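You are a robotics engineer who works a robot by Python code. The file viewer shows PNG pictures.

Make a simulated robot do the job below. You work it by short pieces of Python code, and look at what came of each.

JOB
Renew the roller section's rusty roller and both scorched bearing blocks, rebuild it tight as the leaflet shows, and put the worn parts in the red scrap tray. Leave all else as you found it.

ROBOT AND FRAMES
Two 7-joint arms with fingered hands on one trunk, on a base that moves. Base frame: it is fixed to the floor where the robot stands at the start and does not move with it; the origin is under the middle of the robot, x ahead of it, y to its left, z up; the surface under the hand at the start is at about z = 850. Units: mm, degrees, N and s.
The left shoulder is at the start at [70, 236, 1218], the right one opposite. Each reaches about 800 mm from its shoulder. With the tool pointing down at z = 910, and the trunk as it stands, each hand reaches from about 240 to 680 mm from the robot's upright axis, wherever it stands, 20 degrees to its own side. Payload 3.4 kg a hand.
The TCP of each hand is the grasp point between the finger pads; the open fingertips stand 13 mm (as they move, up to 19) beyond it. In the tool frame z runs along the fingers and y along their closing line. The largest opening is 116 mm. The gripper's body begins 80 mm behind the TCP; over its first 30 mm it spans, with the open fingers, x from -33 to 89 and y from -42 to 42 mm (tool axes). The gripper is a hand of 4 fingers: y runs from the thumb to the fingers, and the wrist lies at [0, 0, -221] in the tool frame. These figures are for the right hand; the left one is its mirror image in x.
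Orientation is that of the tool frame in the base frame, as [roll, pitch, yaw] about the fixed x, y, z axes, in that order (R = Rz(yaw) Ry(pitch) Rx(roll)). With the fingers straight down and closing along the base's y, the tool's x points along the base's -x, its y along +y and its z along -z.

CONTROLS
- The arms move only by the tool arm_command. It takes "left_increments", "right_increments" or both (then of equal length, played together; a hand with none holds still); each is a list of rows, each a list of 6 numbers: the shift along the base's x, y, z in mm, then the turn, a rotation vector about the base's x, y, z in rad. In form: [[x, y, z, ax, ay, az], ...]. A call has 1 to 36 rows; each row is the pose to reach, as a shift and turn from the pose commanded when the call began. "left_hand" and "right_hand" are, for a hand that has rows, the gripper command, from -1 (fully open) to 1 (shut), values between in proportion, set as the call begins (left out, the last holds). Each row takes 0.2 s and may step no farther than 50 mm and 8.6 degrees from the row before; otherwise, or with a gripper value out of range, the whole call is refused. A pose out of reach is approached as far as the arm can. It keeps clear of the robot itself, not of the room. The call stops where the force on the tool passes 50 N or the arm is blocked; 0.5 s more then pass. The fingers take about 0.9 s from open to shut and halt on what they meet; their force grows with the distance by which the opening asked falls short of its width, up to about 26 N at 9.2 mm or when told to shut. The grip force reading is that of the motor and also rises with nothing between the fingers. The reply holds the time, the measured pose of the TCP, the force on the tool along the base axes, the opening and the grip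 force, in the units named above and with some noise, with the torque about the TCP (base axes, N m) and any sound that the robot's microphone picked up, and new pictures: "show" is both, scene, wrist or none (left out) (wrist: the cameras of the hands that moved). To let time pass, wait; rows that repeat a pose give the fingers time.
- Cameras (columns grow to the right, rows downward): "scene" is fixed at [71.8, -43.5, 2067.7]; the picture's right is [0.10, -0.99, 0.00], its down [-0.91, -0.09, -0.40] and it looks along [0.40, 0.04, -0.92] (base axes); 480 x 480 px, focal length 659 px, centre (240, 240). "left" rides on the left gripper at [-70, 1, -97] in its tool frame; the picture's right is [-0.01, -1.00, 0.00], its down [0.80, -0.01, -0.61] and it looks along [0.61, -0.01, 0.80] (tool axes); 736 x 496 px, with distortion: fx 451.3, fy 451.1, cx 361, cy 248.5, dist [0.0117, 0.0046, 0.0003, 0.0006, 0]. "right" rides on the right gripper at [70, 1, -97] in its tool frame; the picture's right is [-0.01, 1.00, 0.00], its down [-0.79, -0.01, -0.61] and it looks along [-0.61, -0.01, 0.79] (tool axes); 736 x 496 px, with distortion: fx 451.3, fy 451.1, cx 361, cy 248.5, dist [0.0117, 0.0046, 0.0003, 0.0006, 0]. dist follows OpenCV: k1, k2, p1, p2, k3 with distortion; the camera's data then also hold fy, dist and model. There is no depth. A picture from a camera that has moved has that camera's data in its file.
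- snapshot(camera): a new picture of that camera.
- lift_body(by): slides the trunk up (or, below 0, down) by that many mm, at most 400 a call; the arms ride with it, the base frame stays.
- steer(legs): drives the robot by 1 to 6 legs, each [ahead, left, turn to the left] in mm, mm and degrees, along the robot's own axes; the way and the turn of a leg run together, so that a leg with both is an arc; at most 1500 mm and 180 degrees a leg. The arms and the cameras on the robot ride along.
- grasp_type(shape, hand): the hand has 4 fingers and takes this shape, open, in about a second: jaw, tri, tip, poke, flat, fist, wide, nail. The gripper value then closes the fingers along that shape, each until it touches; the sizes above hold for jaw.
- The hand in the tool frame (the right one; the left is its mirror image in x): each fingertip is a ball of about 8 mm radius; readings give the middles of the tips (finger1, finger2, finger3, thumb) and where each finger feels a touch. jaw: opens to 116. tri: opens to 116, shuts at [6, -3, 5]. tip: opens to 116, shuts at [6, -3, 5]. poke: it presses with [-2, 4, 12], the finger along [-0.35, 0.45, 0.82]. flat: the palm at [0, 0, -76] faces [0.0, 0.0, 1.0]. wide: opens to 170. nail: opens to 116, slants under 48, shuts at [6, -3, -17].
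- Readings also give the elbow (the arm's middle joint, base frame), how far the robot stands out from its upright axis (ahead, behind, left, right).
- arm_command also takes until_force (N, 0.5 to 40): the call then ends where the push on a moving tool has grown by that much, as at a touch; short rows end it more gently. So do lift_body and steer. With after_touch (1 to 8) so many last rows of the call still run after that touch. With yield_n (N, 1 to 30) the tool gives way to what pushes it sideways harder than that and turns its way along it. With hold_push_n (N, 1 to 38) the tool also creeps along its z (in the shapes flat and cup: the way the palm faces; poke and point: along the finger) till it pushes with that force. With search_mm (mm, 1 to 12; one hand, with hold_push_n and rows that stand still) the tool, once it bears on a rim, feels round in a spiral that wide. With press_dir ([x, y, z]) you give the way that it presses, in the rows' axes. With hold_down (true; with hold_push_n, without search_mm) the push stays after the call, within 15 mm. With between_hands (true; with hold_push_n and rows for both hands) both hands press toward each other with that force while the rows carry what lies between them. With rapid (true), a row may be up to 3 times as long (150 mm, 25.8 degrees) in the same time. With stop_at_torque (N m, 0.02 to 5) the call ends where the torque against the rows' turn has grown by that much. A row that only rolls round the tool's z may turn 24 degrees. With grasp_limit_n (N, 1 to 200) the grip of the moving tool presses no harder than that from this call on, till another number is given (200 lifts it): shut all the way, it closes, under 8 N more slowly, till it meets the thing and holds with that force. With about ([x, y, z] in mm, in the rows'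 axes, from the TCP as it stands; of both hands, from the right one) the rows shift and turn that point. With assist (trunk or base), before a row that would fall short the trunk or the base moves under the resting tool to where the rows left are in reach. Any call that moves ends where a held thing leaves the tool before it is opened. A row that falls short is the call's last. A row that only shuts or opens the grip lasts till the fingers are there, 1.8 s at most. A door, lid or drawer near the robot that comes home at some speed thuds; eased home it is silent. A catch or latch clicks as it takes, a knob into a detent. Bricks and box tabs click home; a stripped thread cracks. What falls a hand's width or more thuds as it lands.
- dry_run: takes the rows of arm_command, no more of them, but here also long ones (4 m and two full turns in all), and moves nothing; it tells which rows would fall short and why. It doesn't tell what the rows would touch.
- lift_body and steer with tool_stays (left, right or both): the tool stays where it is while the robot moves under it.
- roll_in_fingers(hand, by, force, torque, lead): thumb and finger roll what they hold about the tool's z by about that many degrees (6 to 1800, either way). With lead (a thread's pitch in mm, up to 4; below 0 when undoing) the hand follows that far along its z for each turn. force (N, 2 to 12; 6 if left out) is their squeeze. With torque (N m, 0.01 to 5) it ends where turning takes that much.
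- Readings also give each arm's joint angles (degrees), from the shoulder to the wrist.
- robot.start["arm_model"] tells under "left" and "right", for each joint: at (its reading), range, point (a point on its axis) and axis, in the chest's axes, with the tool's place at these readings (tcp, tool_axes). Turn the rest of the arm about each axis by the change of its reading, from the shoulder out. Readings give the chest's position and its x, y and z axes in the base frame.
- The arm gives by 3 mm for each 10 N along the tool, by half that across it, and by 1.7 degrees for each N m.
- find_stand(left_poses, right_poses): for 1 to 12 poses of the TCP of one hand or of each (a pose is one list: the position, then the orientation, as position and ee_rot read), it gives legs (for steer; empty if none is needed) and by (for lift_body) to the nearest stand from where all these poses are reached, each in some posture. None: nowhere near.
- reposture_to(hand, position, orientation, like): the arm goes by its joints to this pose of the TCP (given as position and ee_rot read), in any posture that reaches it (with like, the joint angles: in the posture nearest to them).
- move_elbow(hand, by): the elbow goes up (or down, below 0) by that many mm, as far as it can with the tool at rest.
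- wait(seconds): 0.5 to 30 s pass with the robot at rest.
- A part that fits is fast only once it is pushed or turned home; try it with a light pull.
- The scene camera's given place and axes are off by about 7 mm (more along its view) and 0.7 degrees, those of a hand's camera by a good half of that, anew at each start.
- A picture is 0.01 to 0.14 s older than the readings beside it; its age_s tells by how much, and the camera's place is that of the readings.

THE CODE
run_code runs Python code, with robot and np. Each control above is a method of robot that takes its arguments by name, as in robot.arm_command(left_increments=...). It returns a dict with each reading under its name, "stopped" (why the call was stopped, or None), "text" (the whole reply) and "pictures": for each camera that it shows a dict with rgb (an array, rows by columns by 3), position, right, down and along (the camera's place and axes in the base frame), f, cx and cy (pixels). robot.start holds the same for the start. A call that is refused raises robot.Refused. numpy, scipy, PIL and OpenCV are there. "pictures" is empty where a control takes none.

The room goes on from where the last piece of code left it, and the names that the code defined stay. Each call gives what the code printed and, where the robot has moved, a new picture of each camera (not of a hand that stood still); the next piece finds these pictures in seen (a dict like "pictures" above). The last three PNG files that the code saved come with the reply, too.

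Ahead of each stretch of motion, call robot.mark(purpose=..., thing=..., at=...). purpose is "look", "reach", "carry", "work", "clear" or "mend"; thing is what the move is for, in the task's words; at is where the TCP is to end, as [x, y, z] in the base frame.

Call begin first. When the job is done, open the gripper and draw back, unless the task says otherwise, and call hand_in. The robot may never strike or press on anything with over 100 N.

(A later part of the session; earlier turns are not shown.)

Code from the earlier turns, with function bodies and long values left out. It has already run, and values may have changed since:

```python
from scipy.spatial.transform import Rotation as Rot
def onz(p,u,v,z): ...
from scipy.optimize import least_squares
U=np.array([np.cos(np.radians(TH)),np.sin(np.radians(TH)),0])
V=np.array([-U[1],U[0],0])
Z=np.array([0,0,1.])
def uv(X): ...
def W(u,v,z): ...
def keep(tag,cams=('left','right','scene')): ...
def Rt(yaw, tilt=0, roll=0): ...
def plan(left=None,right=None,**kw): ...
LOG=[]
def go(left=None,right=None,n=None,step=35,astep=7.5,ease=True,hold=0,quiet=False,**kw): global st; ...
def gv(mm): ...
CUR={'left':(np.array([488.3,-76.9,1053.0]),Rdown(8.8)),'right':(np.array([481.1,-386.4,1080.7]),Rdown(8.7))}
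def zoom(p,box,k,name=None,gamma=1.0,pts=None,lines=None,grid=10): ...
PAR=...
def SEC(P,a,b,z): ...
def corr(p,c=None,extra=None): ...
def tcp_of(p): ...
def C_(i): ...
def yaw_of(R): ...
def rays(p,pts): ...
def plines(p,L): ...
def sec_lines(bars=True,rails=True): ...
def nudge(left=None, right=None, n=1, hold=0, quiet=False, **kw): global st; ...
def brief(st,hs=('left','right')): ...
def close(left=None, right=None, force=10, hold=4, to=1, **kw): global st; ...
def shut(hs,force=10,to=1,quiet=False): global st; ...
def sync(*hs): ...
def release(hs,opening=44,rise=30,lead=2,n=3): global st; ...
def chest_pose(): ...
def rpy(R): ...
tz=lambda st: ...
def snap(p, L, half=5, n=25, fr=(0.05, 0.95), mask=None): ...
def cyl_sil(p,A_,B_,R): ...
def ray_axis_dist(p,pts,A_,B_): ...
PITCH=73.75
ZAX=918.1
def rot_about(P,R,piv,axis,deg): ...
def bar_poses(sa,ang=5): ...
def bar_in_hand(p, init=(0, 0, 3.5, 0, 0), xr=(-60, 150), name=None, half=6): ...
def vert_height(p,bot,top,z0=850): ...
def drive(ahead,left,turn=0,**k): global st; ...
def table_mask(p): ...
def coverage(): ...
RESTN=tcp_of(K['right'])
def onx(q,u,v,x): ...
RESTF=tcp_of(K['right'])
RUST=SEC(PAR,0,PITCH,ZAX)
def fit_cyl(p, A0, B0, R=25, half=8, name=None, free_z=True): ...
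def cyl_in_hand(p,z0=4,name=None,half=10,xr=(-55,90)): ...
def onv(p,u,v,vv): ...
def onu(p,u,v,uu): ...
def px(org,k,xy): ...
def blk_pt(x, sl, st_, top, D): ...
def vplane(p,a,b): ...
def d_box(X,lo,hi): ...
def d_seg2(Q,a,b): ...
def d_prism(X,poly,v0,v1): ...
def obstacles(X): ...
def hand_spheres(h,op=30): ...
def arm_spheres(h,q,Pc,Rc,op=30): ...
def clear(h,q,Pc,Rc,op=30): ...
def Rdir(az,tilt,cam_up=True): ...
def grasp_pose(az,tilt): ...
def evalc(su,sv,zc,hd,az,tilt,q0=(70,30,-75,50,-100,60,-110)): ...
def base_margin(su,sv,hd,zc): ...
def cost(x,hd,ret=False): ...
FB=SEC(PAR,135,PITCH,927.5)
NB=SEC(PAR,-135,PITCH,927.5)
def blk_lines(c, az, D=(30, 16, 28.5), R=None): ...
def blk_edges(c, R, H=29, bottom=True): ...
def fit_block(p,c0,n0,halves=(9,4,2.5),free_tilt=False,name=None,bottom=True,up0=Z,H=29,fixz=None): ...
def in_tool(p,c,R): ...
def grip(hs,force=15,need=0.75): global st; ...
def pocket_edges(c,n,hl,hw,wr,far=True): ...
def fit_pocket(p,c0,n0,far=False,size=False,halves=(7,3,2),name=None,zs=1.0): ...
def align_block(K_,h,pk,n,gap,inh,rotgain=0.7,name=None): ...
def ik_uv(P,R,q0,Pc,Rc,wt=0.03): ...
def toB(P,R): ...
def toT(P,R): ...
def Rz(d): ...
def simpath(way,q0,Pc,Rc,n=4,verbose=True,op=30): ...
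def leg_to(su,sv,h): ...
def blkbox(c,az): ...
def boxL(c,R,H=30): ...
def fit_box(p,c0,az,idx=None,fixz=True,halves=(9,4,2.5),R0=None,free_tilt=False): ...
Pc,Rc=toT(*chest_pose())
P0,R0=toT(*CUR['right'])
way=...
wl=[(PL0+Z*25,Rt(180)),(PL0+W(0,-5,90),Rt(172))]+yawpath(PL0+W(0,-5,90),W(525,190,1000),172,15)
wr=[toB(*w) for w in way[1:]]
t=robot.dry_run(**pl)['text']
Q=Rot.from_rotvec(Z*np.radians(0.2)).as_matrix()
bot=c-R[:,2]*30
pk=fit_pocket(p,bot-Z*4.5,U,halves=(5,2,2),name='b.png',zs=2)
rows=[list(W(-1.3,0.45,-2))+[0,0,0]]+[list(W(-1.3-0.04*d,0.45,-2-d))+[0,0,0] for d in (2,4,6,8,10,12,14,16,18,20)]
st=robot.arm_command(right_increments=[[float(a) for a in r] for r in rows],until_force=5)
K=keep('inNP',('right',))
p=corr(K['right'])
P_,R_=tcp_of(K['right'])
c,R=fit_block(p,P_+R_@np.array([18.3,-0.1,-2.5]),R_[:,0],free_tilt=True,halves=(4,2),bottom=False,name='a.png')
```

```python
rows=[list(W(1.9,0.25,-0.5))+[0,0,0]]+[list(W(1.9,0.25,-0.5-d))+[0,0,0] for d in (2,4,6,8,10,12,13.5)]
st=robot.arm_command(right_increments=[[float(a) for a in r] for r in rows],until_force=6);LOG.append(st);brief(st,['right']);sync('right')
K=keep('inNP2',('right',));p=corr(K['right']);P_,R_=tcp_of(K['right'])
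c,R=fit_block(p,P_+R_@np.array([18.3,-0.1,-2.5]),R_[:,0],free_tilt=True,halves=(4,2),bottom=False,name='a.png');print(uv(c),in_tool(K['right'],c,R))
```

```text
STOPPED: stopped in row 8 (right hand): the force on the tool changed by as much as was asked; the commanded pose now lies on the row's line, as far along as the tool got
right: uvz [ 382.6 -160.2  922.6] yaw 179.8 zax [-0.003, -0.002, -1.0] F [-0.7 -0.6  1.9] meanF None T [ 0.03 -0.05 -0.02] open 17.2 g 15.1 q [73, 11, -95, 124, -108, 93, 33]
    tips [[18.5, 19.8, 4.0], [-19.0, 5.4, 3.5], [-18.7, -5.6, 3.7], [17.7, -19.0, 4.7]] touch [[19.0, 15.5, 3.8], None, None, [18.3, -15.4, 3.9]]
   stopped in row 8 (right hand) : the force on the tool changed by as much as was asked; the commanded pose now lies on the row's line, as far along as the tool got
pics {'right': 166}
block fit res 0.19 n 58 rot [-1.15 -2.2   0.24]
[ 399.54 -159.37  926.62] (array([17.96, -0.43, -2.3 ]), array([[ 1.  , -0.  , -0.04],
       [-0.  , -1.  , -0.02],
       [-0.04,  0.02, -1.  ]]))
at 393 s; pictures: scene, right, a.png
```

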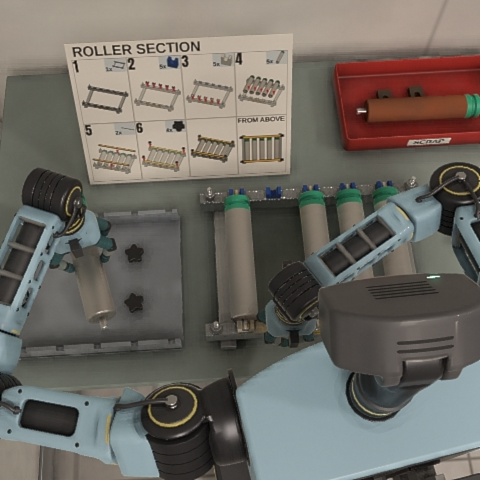

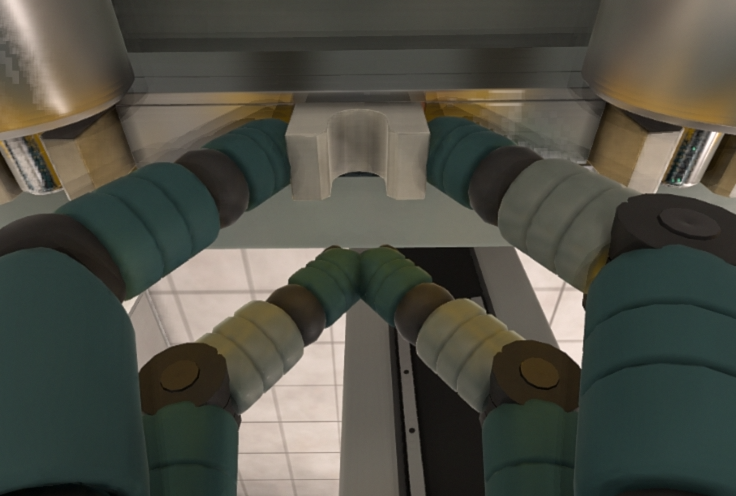

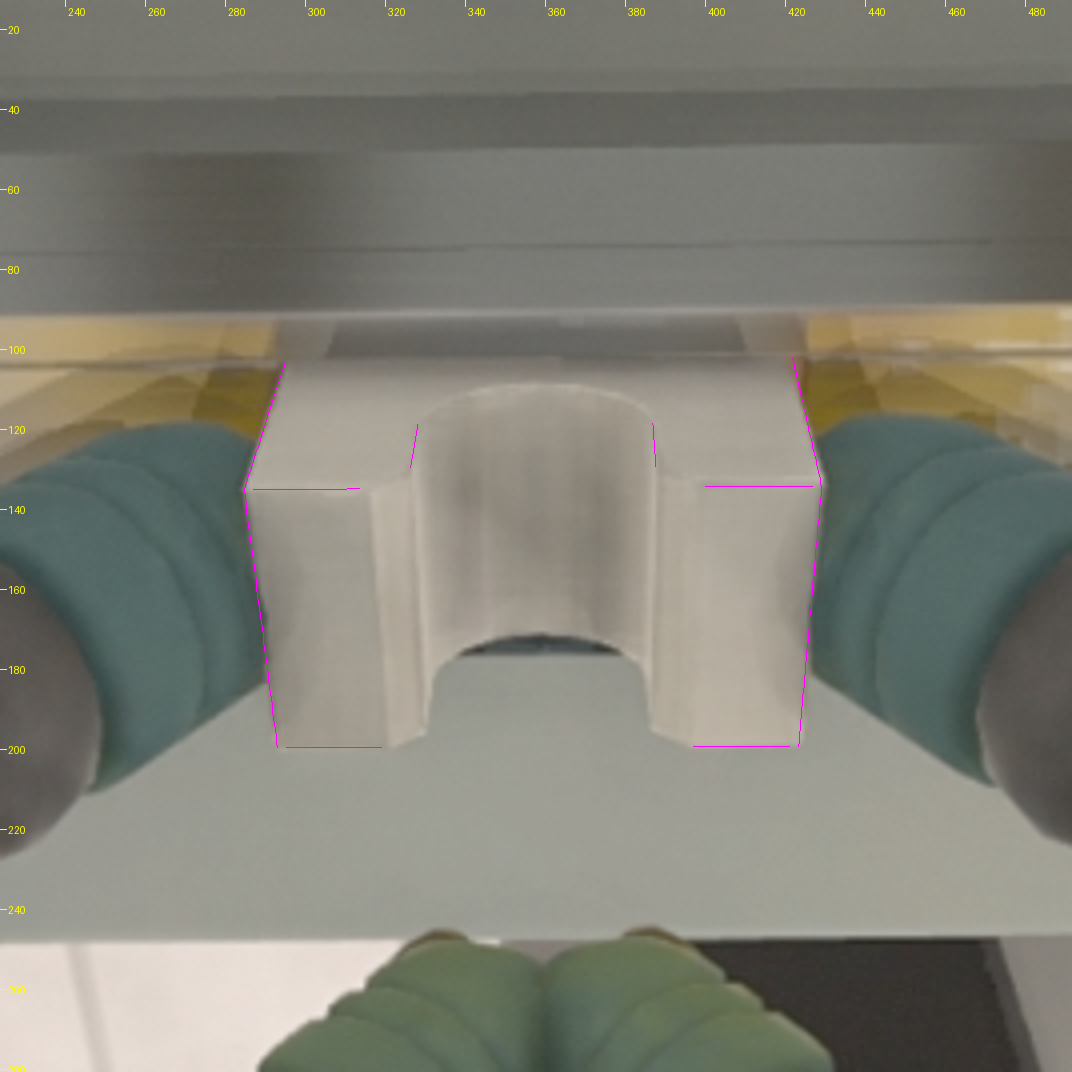

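```python
robot.mark(purpose='clear',thing='white bearing block',at=[float(a) for a in NB+W(-18,0,45)])
shut(['right'],force=2,quiet=True)
release(['right'],opening=40,rise=50,lead=3,n=3)
K=keep('relNP',('right',));p=corr(K['right'])
c,R=fit_block(p,NB,U,bottom=False,free_tilt=True);print(uv(c))
L=[]
for k in (-1,0,1): L+=blk_edges(c+V*PITCH*k,np.stack([U,V,Z],1),29,False)
zoom(p,(0,0,736,200),2,'a.png',gamma=.8,lines=plines(p,L),grid=50)
```

```text
right: uvz [ 382.  -160.   971.7] yaw 179.8 zax [-0.003, -0.002, -1.0] F [ 0.5  0.  -0.2] meanF None T [ 0.01 -0.04 -0.02] open 40.2 g 0.0 q [77, 10, -88, 125, -101, 97, 34]
    tips [[19.0, 28.1, 5.4], [-19.0, 28.1, 5.2], [-19.1, -27.3, 4.8], [17.7, -27.7, 4.6]] touch None
pics {'right': 167}
block fit res 0.20 n 80 rot [-0.19 -0.43 -0.09]
[ 398.89 -159.72  927.08]
at 396 s; pictures: scene, right, a.png
```

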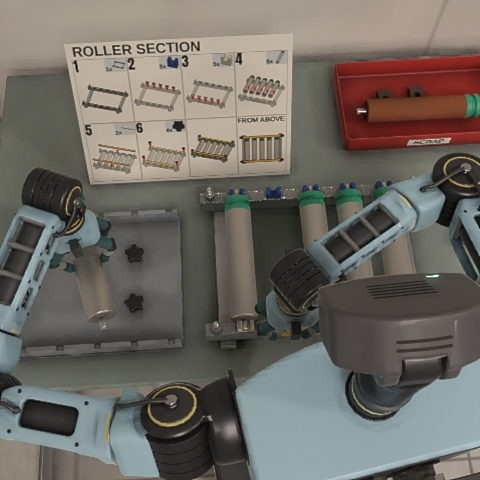

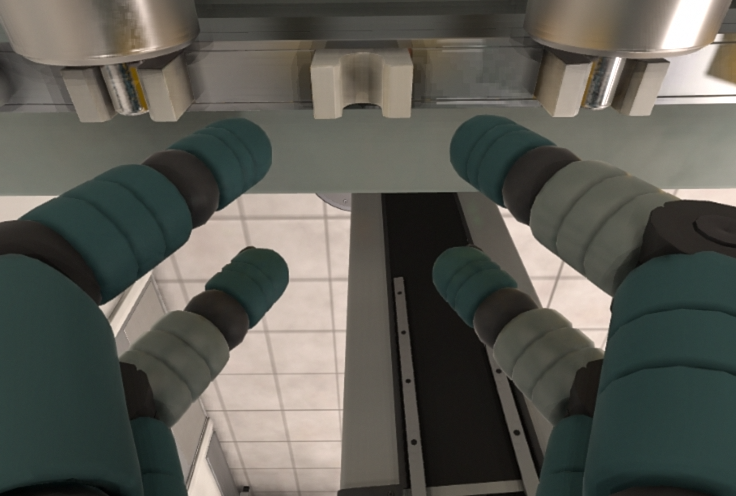

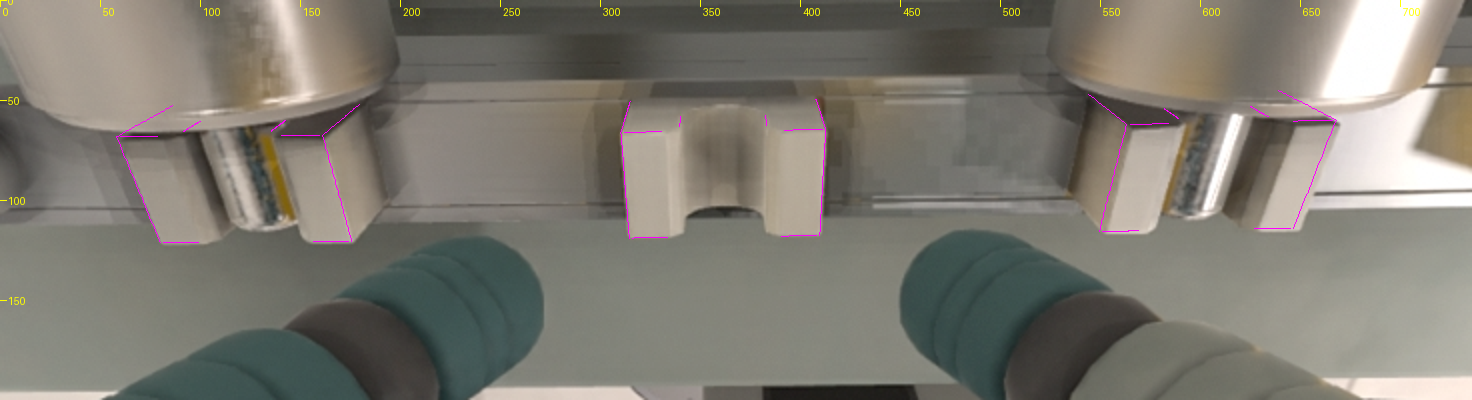

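```python
print(uv(RESTF),uv(RESTN),uv(RUST))
Pc,Rc=toT(*chest_pose());P0,R0=toT(*CUR['right'])
hF=W(580,-781,874+85)
way=[(P0,R0),(np.array([400,-200,1005.]),R0),(np.array([540,-450,1005.]),R0),toT(hF+W(0,40,20),Rt(180)),toT(hF,Rt(180))]
o=simpath(way,st['right_joint angles'],Pc,Rc,n=2,op=40)
tS=W(535.1,-160.4,922.5)
wl=[(tS+W(0,60,78),Rt(2)),(tS+W(0,3,72),Rt(0)),(tS+Z*48,Rt(0))]
wr=[toB(*w) for w in way[1:]]
t=robot.dry_run(**plan(right=wr,left=wl,step=34))['text'];print(t)
if t.startswith('every row'):
    robot.mark(purpose='carry',thing='spare roller (left hand); right hand goes to the far bar',at=[float(a) for a in tS])
    go(right=wr,left=wl,step=34,right_hand=gv(38))
    K=keep('overSlot',('left','right','scene'))
    x=cyl_in_hand(K['left']);pL=corr(K['left']);PL,RL=tcp_of(K['left']);print(uv(PL),yaw_of(RL))
    L=[]
    for k in (-1,1): L+=cyl_sil(pL,SEC(PAR,-121,PITCH*(1+k),ZAX),SEC(PAR,121,PITCH*(1+k),ZAX),25)
    for k in (-1,0,1): L+=blk_edges(NB+V*PITCH*k,np.stack([U,V,Z],1),29,False)
    zoom(pL,(0,0,736,496),2,'a.png',gamma=.8,lines=plines(pL,L),grid=50)
```

```text
Traceback (most recent call last):
  File "code134", line 1, in <module>
    print(uv(RESTF),uv(RESTN),uv(RUST))
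          ~~^^^^^^^
  File "code7", line 26, in uv
    def uv(X): return np.array([X@U,X@V,X[2]])
                                ~^~
ValueError: setting an array element with a sequence. The requested array has an inhomogeneous shape after 2 dimensions. The detected shape was (2, 3) + inhomogeneous part.
at 396 s; pictures: none, as the robot has not moved
```

```python
print(uv(RESTF[0]),uv(RESTN[0]),uv(RUST))
Pc,Rc=toT(*chest_pose());P0,R0=toT(*CUR['right'])
hF=W(580,-781,874+85)
way=[(P0,R0),(np.array([400,-200,1005.]),R0),(np.array([540,-450,1005.]),R0),toT(hF+W(0,40,20),Rt(180)),toT(hF,Rt(180))]
o=simpath(way,st['right_joint angles'],Pc,Rc,n=2,op=40)
tS=W(535.1,-160.4,922.5)
wl=[(tS+W(0,60,78),Rt(2)),(tS+W(0,3,72),Rt(0)),(tS+Z*48,Rt(0))]
wr=[toB(*w) for w in way[1:]]
t=robot.dry_run(**plan(right=wr,left=wl,step=34))['text'];print(t)
if t.startswith('every row'):
    robot.mark(purpose='carry',thing='spare roller (left hand); right hand goes to the far bar',at=[float(a) for a in tS])
    go(right=wr,left=wl,step=34,right_hand=gv(38))
    K=keep('overSlot',('left','right','scene'))
    x=cyl_in_hand(K['left']);pL=corr(K['left']);PL,RL=tcp_of(K['left']);print(uv(PL),yaw_of(RL))
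    L=[]
    for k in (-1,1): L+=cyl_sil(pL,SEC(PAR,-121,PITCH*(1+k),ZAX),SEC(PAR,121,PITCH*(1+k),ZAX),25)
    for k in (-1,0,1): L+=blk_edges(NB+V*PITCH*k,np.stack([U,V,Z],1),29,False)
    zoom(pL,(0,0,736,496),2,'a.png',gamma=.8,lines=plines(pL,L),grid=50)
```

```text
[ 580.11 -780.98  874.78] [ 580.65 -839.43  877.66] [ 534.45 -159.85  918.1 ]
[ 391. -180.  989.] err 0.0 [78, 15, -85, 129, -98, 99, 33] {'card': 339, 'gusset': 348, 'wall': 461, 'tray': 312, 'section': 28, 'table': 151}
[ 400. -200. 1005.] err 0.0 [79, 20, -82, 132, -95, 100, 31] {'card': 339, 'gusset': 352, 'wall': 461, 'tray': 317, 'section': 44, 'table': 166}
[ 470. -325. 1005.] err 0.0 [77, 55, -77, 141, -92, 97, 5] {'card': 300, 'gusset': 340, 'wall': 487, 'tray': 300, 'section': 44, 'table': 166}
[ 540. -450. 1005.] err 0.0 [77, 82, -75, 134, -90, 92, -28] {'card': 309, 'gusset': 371, 'wall': 417, 'tray': 246, 'section': 44, 'table': 166}
[ 560. -596.  992.] err 0.0 [76, 101, -79, 121, -89, 86, -59] {'card': 399, 'gusset': 476, 'wall': 397, 'tray': 223, 'section': 109, 'table': 153}
[ 580. -741.  979.] err 0.0 [75, 102, -82, 95, -87, 83, -88] {'card': 516, 'gusset': 598, 'wall': 378, 'tray': 201, 'section': 234, 'table': 140}
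[ 580. -761.  969.] err 0.0 [74, 102, -83, 91, -87, 82, -91] {'card': 532, 'gusset': 616, 'wall': 378, 'tray': 201, 'section': 251, 'table': 131}
[ 580. -781.  959.] err 0.0 [74, 101, -84, 86, -86, 80, -95] {'card': 549, 'gusset': 633, 'wall': 378, 'tray': 203, 'section': 260, 'table': 121}
every row is in reach
left fingertips at the last pose, as now bent (base frame): [[567.0, -47.0, 967.0], [530.0, -53.0, 966.0], [538.0, -111.0, 966.0], [576.0, -105.0, 967.0]]
right fingertips at the last pose, as now bent (base frame): [[711.0, -711.0, 952.0], [674.0, -717.0, 952.0], [665.0, -662.0, 952.0], [702.0, -656.0, 953.0]]
left: uvz [ 534.2 -162.3  970.9] yaw 0.2 zax [-0.003, -0.005, -1.0] F [ 0.1 -0.5 -5.3] meanF None T [ 0.02 -0.   -0.01] open 43.9 g 25.9 q [74, 20, -79, 105, -104, 99, -17]
    tips [[-19.4, 29.9, 3.9], [19.3, 29.8, 5.6], [19.6, -29.2, 5.0], [-19.4, -28.6, 3.4]] touch [[-19.3, 24.8, 5.4], [19.1, 25.7, 5.3], [19.5, -24.0, 4.9], [-17.6, -23.9, 3.5]]
right: uvz [ 578.2 -784.9  956.9] yaw -179.7 zax [-0.0, 0.002, -1.0] F [-0.  -0.8  0.1] meanF None T [0.04 0.01 0.01] open 38.7 g 0.0 q [70, 102, -82, 87, -85, 79, -96]
    tips [[18.9, 27.4, 4.7], [-18.6, 27.3, 3.9], [-18.7, -27.0, 5.2], [19.1, -27.1, 4.0]] touch None
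pics {'left': 168, 'right': 169, 'scene': 170}
roller in hand: y 0.53 z 5.04 yaw -0.05 pitch -0.34 res 0.04 111
[ 534.87 -161.06  971.48] 0.14376573551708804
at 403 s; pictures: scene, right, left, a.png
```

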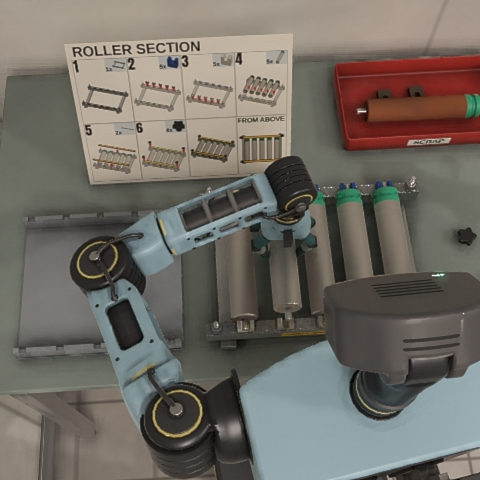

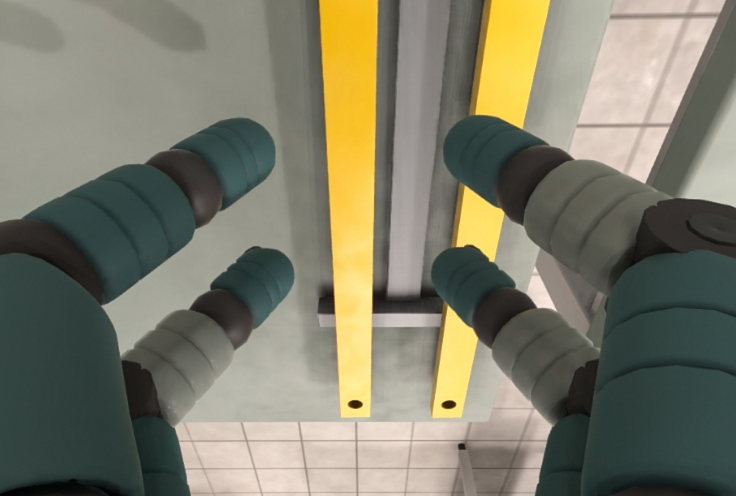

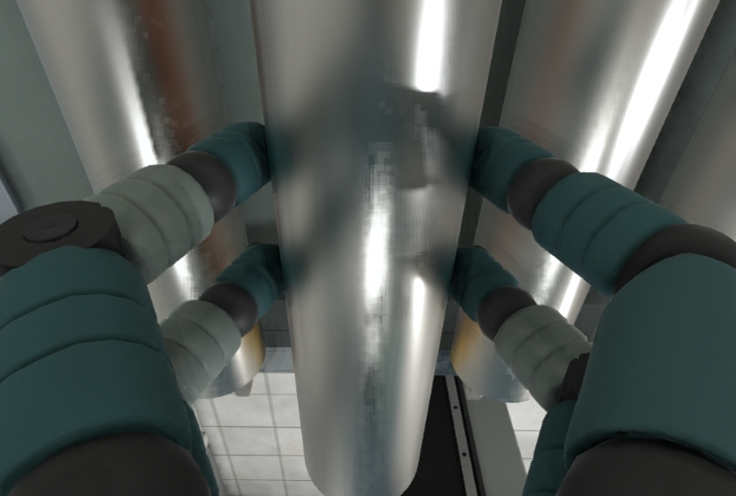

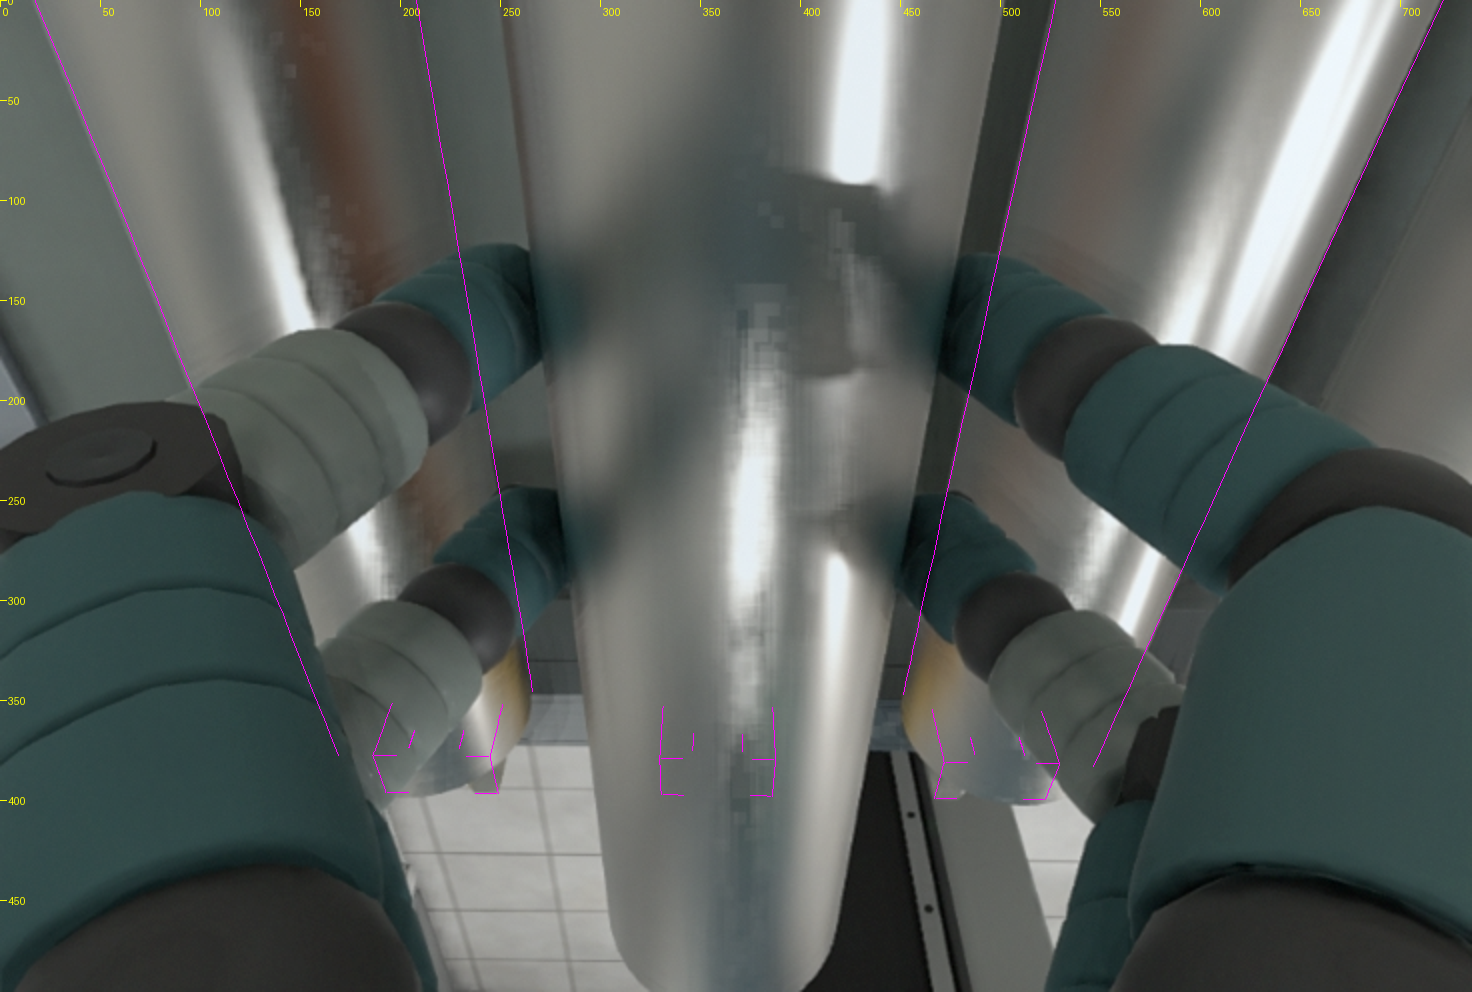

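```python
vs=[]
for k in (-1,1):
    A_,B_=fit_cyl(pL,SEC(PAR,20,PITCH*(1+k),ZAX),SEC(PAR,65,PITCH*(1+k),ZAX),half=5,free_z=False);vs.append(((A_+B_)/2)@V)
vS=np.mean(vs);print(vs,vS)
CUR['left']=(PL,RL)
tS=W(535.1,vS-0.53,ZAX+5.0)
go(left=[(tS+Z*14,Rt(0.05))],step=14)
nudge(left=(0,0,-18),n=6,until_force=7)
K=keep('inSlot',('left','scene'));x=cyl_in_hand(K['left']);PL,RL=tcp_of(K['left']);print('axis at',uv(PL+RL@np.array([0,x[0],x[1]])))
```

```text
cyl [ 554.4  -233.05  918.1 ] [ 599.4  -233.07  918.1 ] res 0.11 46
cyl [554.51 -85.5  918.1 ] [599.51 -85.7  918.1 ] res 0.01 22
[np.float64(-233.0609429125954), np.float64(-85.5966341508495)] -159.32878853172247
left: uvz [ 535.4 -160.9  936.2] yaw 0.2 zax [0.005, 0.009, -1.0] F [-0.5  0.4 -5.3] meanF None T [-0.   -0.01  0.01] open 43.9 g 26.2 q [71, 20, -82, 104, -108, 95, -17]
    tips [[-19.4, 29.9, 3.9], [19.3, 29.8, 5.6], [19.6, -29.2, 5.0], [-19.4, -28.6, 3.4]] touch [[-18.2, 25.0, 5.2], [19.4, 25.8, 4.2], [18.8, -24.4, 5.1], [-18.0, -24.0, 4.2]]
STOPPED: stopped in row 6 (left hand): the force on the tool changed by as much as was asked; the commanded pose now lies on the row's line, as far along as the tool got
left: uvz [ 535.9 -160.3  923.1] yaw 0.1 zax [0.003, 0.009, -1.0] F [-0.7 -0.7 -2.4] meanF None T [ 0.02 -0.   -0.04] open 43.9 g 25.9 q [70, 20, -84, 104, -109, 94, -18]
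    tips [[-19.4, 29.9, 3.9], [19.3, 29.8, 5.6], [19.1, -28.9, 3.7], [-18.5, -28.3, 3.4]] touch [[-19.1, 25.2, 5.1], [19.2, 24.9, 4.4], [19.0, -23.0, 5.4], [-18.3, -24.1, 3.7]]
   stopped in row 6 (left hand) : the force on the tool changed by as much as was asked; the commanded pose now lies on the row's line, as far along as the tool got
pics {'left': 171, 'scene': 172}
roller in hand: y 0.52 z 4.95 yaw 0.02 pitch -0.50 res 0.04 112
axis at [ 536.63 -159.46  918.57]
at 406 s; pictures: scene, left
```

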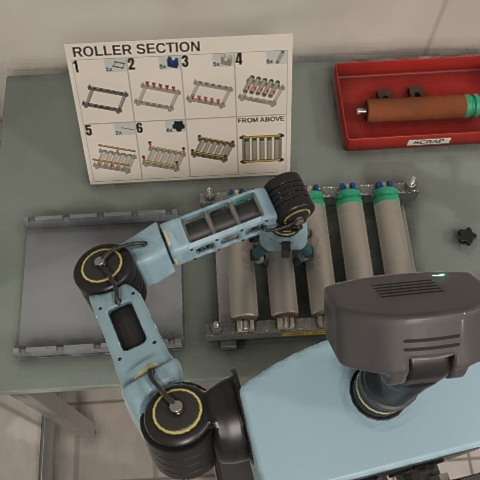

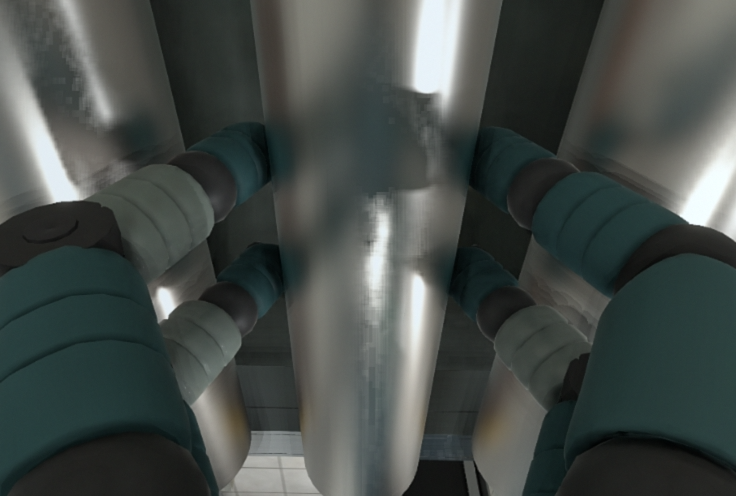

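```python
robot.mark(purpose='clear',thing='new roller',at=[float(a) for a in W(535,-160,985)])
release(['left'],opening=54,rise=62,lead=3,n=4)
K=keep('relRoll',('left','right','scene'));pL=corr(K['left'])
for k in (-1,0,1): fit_cyl(pL,SEC(PAR,20,PITCH*(1+k),ZAX),SEC(PAR,65,PITCH*(1+k),ZAX),half=5) if k else fit_cyl(pL,SEC(PAR,-110,PITCH,ZAX),SEC(PAR,65,PITCH,ZAX),half=5)
def fit_bar(p,C,d,zt,tr,half=6,free_z=False):
    # top face of a bar with middle C and direction d; edges used over the stretch tr
    n=np.cross(Z,d);C=np.array([C[0],C[1],zt])
    def edges(x): return [(C+d*tr[0]+n*(x[0]+s_*10+np.radians(x[1])*tr[0])+Z*x[2],C+d*tr[1]+n*(x[0]+s_*10+np.radians(x[1])*tr[1])+Z*x[2]) for s_ in (1,-1)]
    x=np.zeros(3)
    for hf in (half,2.5):
        P_=[snap(p,L,half=hf,n=60,fr=(0,1)) for L in edges(x)]
        def f(x):
            out=[]
            for (A_,B_),pts in zip(edges(x),P_):
                m=np.cross(A_-p['position'],B_-p['position']);m/=np.linalg.norm(m);out+=list(rays(p,pts)@m*451)
            return np.r_[out,x[2]*(0.01 if free_z else 30)]
        o=least_squares(f,x,loss='cauchy',f_scale=.5);x=o.x
    print('bar: side %.2f yaw %.2f dz %.2f'%tuple(x),'res %.2f'%np.median(np.abs(o.fun)),len(o.fun))
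    return C+n*x[0]+Z*x[2],Rot.from_rotvec(Z*np.radians(x[1])).as_matrix()@d,edges(x)
p=corr(K['right']);print(uv(tcp_of(K['right'])[0]))
Cb,db,E=fit_bar(p,W(580,-781,0),U,874,(-205,50),free_z=True);print(uv(Cb))
zoom(p,(320,380,480,430),8,'a.png',lines=plines(p,E),grid=10)
```

```text
left: uvz [ 535.4 -160.5  985.2] yaw 0.2 zax [0.005, 0.009, -1.0] F [ 0.1  0.1 -0.7] meanF None T [-0.02 -0.02  0.01] open 53.5 g 0.0 q [75, 20, -78, 106, -102, 100, -16]
    tips [[-18.9, 35.1, 5.0], [19.1, 35.2, 4.9], [18.7, -35.1, 5.5], [-17.6, -34.9, 3.5]] touch None
pics {'left': 173, 'right': 174, 'scene': 175}
cyl [ 554.4  -233.54  918.08] [ 599.4  -233.46  918.08] res 0.02 44
cyl [ 424.45 -159.89  918.43] [ 599.45 -159.84  918.43] res 0.05 69
cyl [554.51 -86.52 917.68] [599.51 -86.62 917.68] res 0.02 39
[ 577.46 -784.22  958.75]
bar: side 0.92 yaw -0.04 dz 1.96 res 0.12 113
[ 580.   -780.08  875.96]
at 408 s; pictures: scene, left, a.png
```

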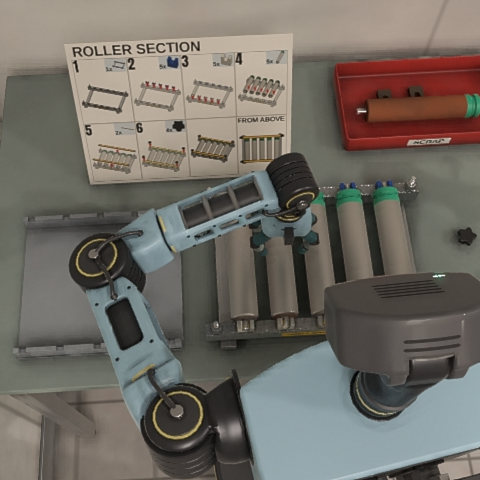

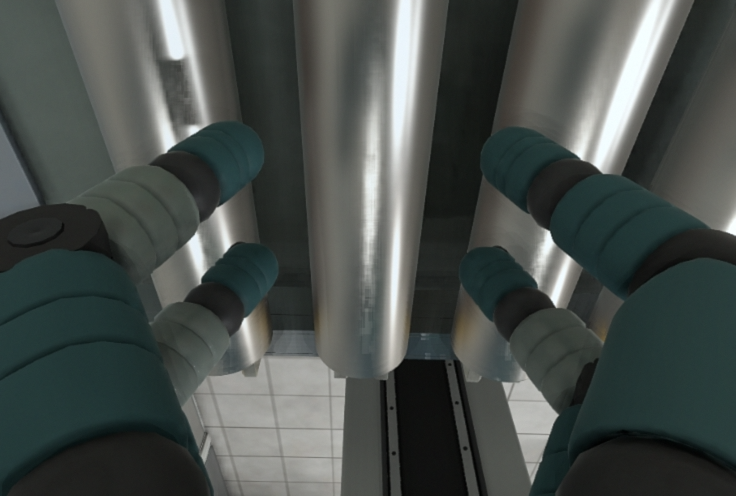

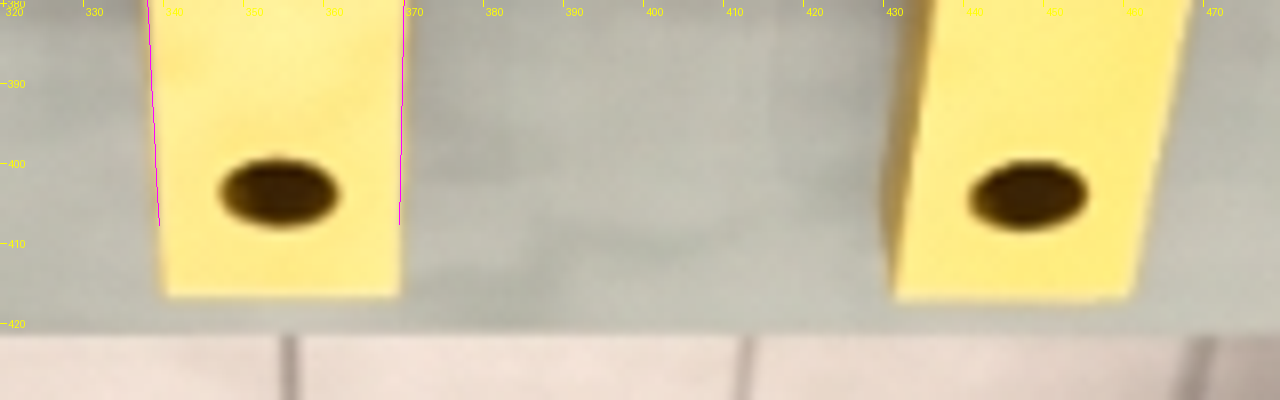

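```python
for z in (874,875,876): print(z,uv(onz(p,354.5,403.7,z)).round(1),uv(onz(p,448.2,404,z)).round(1))
CUR['right']=tcp_of(K['right'])
gF=W(579.6,-780.1,875.6)
watchF=(W(664,42,990),Rt(90))
wl=[(W(560,-110,1000),Rt(25)),(W(620,-20,1000),Rt(60)),watchF]
wr=[(gF+Z*25,Rt(180)),(gF,Rt(180))]
t=robot.dry_run(**plan(right=wr,left=wl,step=34))['text'];print(t)
robot.mark(purpose='reach',thing='far clamp bar',at=[float(a) for a in gF])
go(right=wr,left=wl,step=34,left_hand=gv(60))
K=keep('atBarF2',('left','right','scene'));x=bar_in_hand(K['right'],init=(0,0),xr=(-55,140))
pL=corr(K['left']);L=sec_lines(bars=False)+[(SEC(PAR,135,200,909),SEC(PAR,135,200,947))]
for k in (-1,0,1): L+=blk_edges(FB+V*PITCH*k,np.stack([V,-U,Z],1)[:,[1,0,2]],29,False)
zoom(pL,(200,100,520,420),3,'a.png',gamma=.8,lines=plines(pL,L),grid=20)
```

```text
874 [ 376.6 -779.9  874. ] [ 375.9 -842.4  874. ]
875 [ 378.1 -780.   875. ] [ 377.4 -842.   875. ]
876 [ 379.6 -780.   876. ] [ 379.  -841.7  876. ]
every row is in reach
left fingertips at the last pose, as now bent (base frame): [[612.0, 154.0, 985.0], [618.0, 117.0, 985.0], [687.0, 127.0, 986.0], [682.0, 163.0, 986.0]]
right fingertips at the last pose, as now bent (base frame): [[711.0, -707.0, 869.0], [673.0, -713.0, 869.0], [665.0, -660.0, 869.0], [702.0, -654.0, 870.0]]
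left: uvz [663.8  43.1 991. ] yaw 89.7 zax [0.002, -0.0, -1.0] F [-0.4 -0.6  0.1] meanF None T [ 0.03 -0.02  0.02] open 59.3 g 0.0 q [76, 33, -70, 78, -105, 99, 31]
    tips [[-19.0, 37.7, 4.7], [19.0, 37.3, 5.2], [19.1, -37.1, 4.8], [-18.4, -36.6, 5.3]] touch None
right: uvz [ 580.9 -776.9  874.2] yaw 179.9 zax [-0.002, 0.002, -1.0] F [ 0.5 -0.6  0.4] meanF None T [0. 0. 0.] open 38.7 g 0.1 q [64, 96, -90, 82, -83, 65, -95]
    tips [[18.9, 27.4, 4.7], [-18.6, 27.3, 3.9], [-18.7, -27.0, 5.2], [19.1, -27.1, 4.0]] touch None
pics {'left': 176, 'right': 177, 'scene': 178}
bar in hand: y 1.02 ztop -7.39 yaw 0.67 pitch 3.96 res 0.13 62
at 412 s; pictures: scene, right, left, a.png
```

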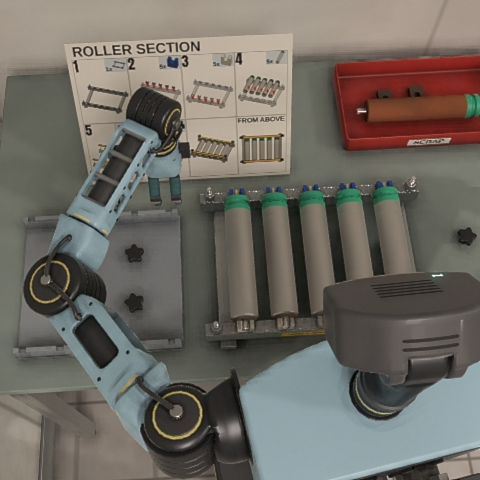

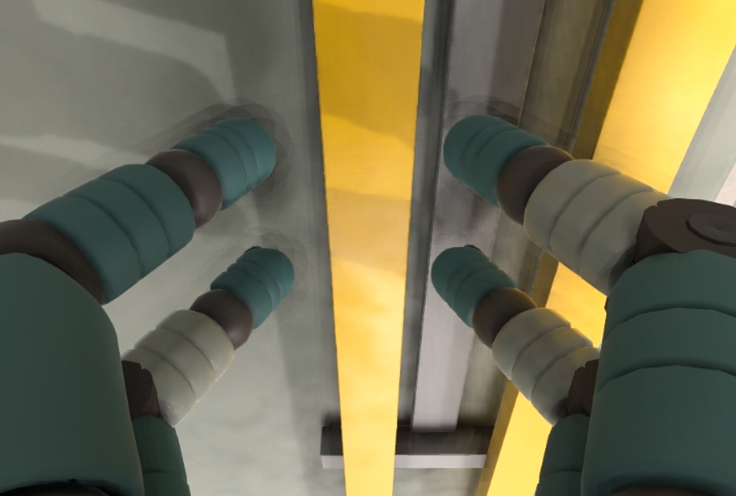

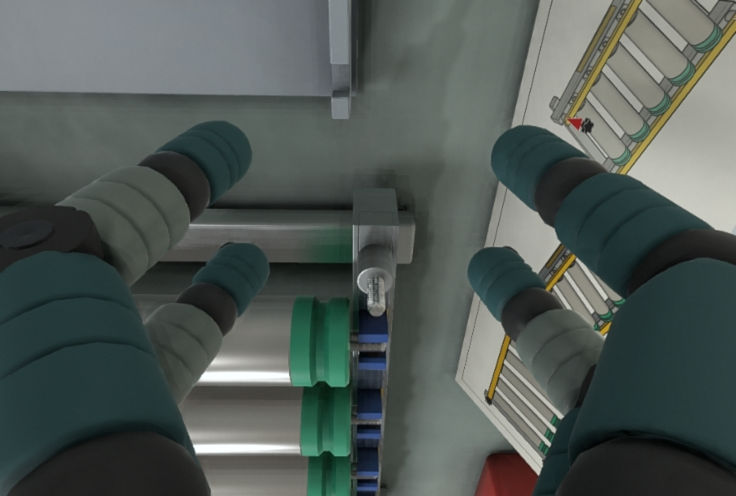

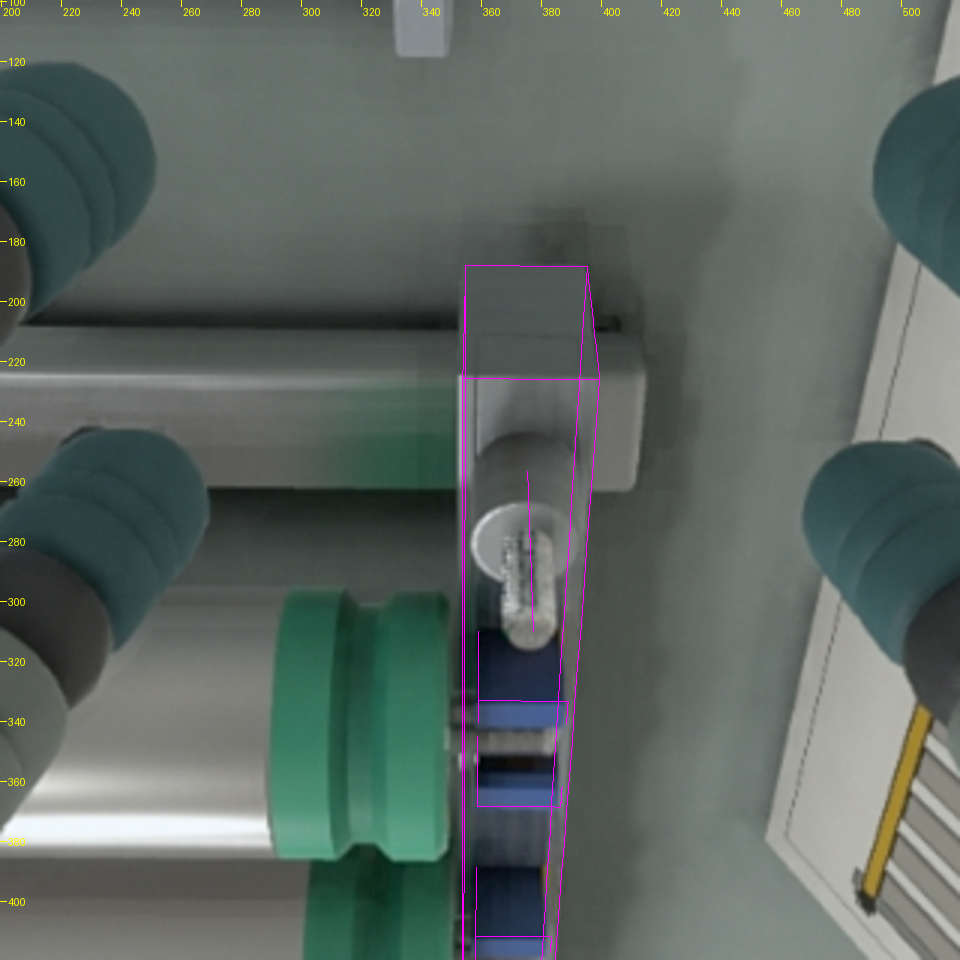

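```python
x=bar_in_hand(K['right'],init=(2.3,0),xr=(-55,140),name='a.png',half=5)
dy=x[0];print(x)
close(right=(0,-dy,0,0),force=18,hold=3)
ok=grip(['right'],force=18);print(ok)
K=keep('gripBarF2',('right',));x=bar_in_hand(K['right'],init=(0,0),xr=(-55,140),half=5)
```

```text
bar in hand: y 2.02 ztop 0.24 yaw 0.14 pitch 0.09 res 0.15 114
[2.02 0.24 0.14 0.09]
right: uvz [ 580.9 -778.4  874.9] yaw 179.9 zax [-0.002, 0.002, -1.0] F [-0.5 -0.3  0.4] meanF [-0.  -0.2  0.3] T [-0.01  0.   -0.03] open 15.6 g 18.4 q [64, 96, -90, 82, -83, 65, -95]
    tips [[19.4, 15.5, 4.8], [-18.8, 16.1, 5.4], [-18.8, -15.2, 4.8], [18.5, -14.4, 4.5]] touch [[19.0, 10.3, 5.7], [-19.0, 10.1, 5.5], [-19.4, -9.8, 4.8], [18.8, -10.2, 4.2]]
right: uvz [ 580.9 -778.3  874.6] yaw 179.9 zax [-0.002, 0.0, -1.0] F [ 0.5 -0.2 -0.1] meanF [-0.6 -0.1  0.3] T [-0.02  0.01 -0.01] open 17.3 g 18.0 q [64, 96, -90, 82, -83, 65, -95]
    tips [[19.2, 15.0, 3.1], [-19.4, 14.9, 4.4], [-18.3, -14.3, 3.6], [18.7, -14.9, 3.3]] touch [[19.0, 9.5, 4.3], [-19.1, 10.2, 3.9], [-19.6, -10.1, 3.6], [19.2, -10.3, 3.8]]
True
pics {'right': 179}
bar in hand: y 0.51 ztop -0.36 yaw 0.28 pitch -0.01 res 0.18 103
at 414 s; pictures: scene, right, a.png
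```

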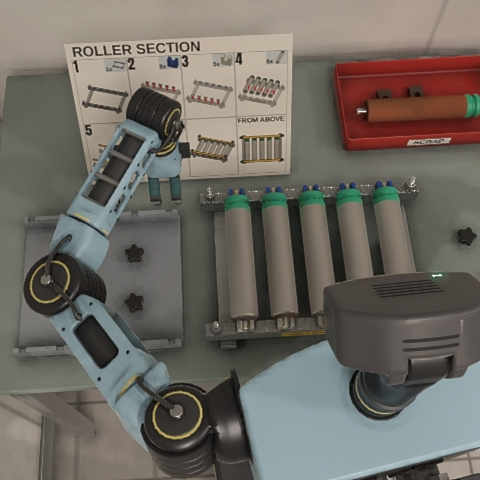

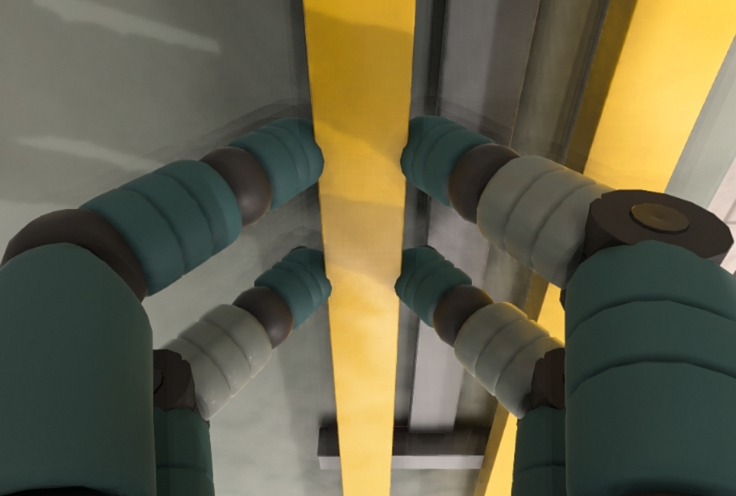

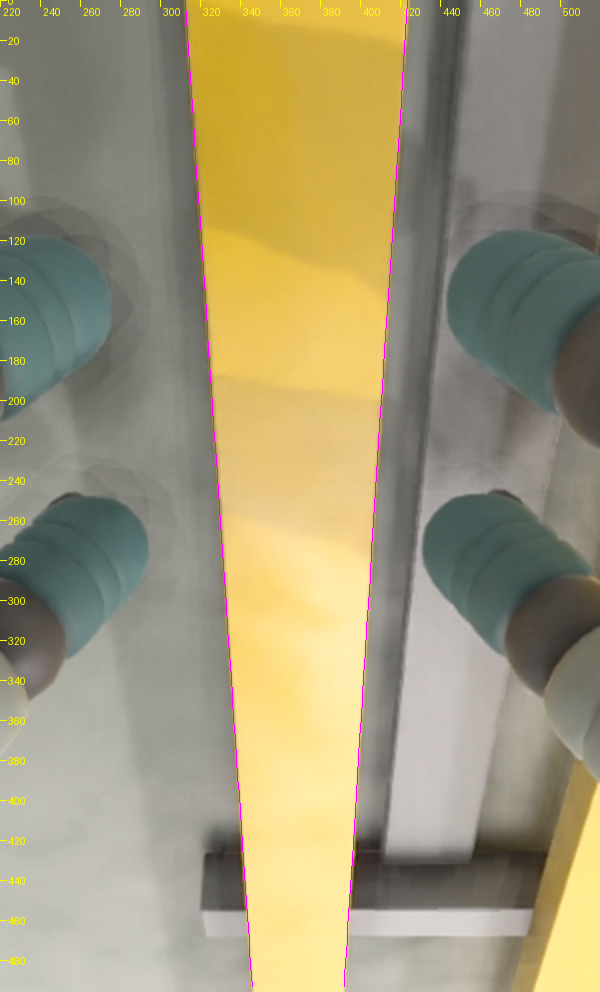

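```python
P0=CUR['right'][0];cF=SEC(PAR,135,0,964)
print(uv(cF),PAR)
wr=[(P0+Z*30,Rt(180)),(P0+W(5,30,95),Rt(174)),(W(625,-520,990),Rt(135)),(cF+W(-3,-30,24),Rt(94)),(cF+Z*12,Rt(90)),(cF,Rt(90))]
t=robot.dry_run(**plan(right=wr,step=32,astep=6))['text'];print(t)
if t.startswith('every row'):
    robot.mark(purpose='carry',thing='far clamp bar',at=[float(a) for a in SEC(PAR,135,0,949)])
    go(right=wr,step=32,astep=6)
    K=keep('overF',('left','right','scene'));x=bar_in_hand(K['right'],init=(0.3,0),xr=(-55,140),half=5)
    zoom(K['left'],(320,240,440,380),8,'a.png',gamma=.8,grid=10)
```

```text
[ 669.4 -233.7  964. ] {'cu': np.float64(534.3974998505145), 'cv': np.float64(-233.59929970886017), 'th': np.float64(-0.04245221465890598), 'A': np.float64(135.0083578093353), 'w': np.float64(9.857677825261378), 'L': np.float64(214.72190903545825), 'zt': np.float64(937.2813712107421), 'zb': np.float64(927.7121669679266), 'wr': np.float64(11.194832492721144), 'Lr': np.float64(219.39627166248252), 'zr': np.float64(908.907321451458), 'zrb': np.float64(872.5659814628626), 'B': np.float64(199.97215276008916), 'zk': np.float64(962.4046478741668), 'Rk': np.float64(19.138867566430356), 'phnr': np.float64(198.05997396522577), 'phnl': np.float64(-17.581918142793537), 'phfr': np.float64(196.92741950802454), 'phfl': np.float64(-3.7547215430098105e-17), 'tr': np.float64(7.662402029498811), 'tz': np.float64(5.068439340702693), 'ty': np.float64(-0.12032777378680681)}
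every row is in reach
right fingertips at the last pose, as now bent (base frame): [[684.0, -151.0, 958.0], [679.0, -113.0, 958.0], [707.0, -109.0, 958.0], [714.0, -146.0, 959.0]]
right: uvz [ 669.2 -231.6  962.1] yaw 90.0 zax [0.002, 0.002, -1.0] F [-0.3 -0.6 -2.1] meanF None T [-0.02 -0.01 -0.01] open 16.9 g 17.9 q [76, 26, -79, 85, -103, 94, 68]
    tips [[19.2, 15.0, 3.1], [-19.4, 14.9, 4.4], [-18.3, -14.3, 3.6], [20.0, -15.0, 4.0]] touch [[19.0, 10.0, 3.9], [-19.3, 10.3, 3.8], [-18.9, -9.9, 3.6], [19.1, -10.5, 4.1]]
pics {'left': 180, 'right': 181, 'scene': 182}
bar in hand: y 0.38 ztop -0.36 yaw 0.52 pitch 0.23 res 0.15 102
at 420 s; pictures: scene, right, a.png
```

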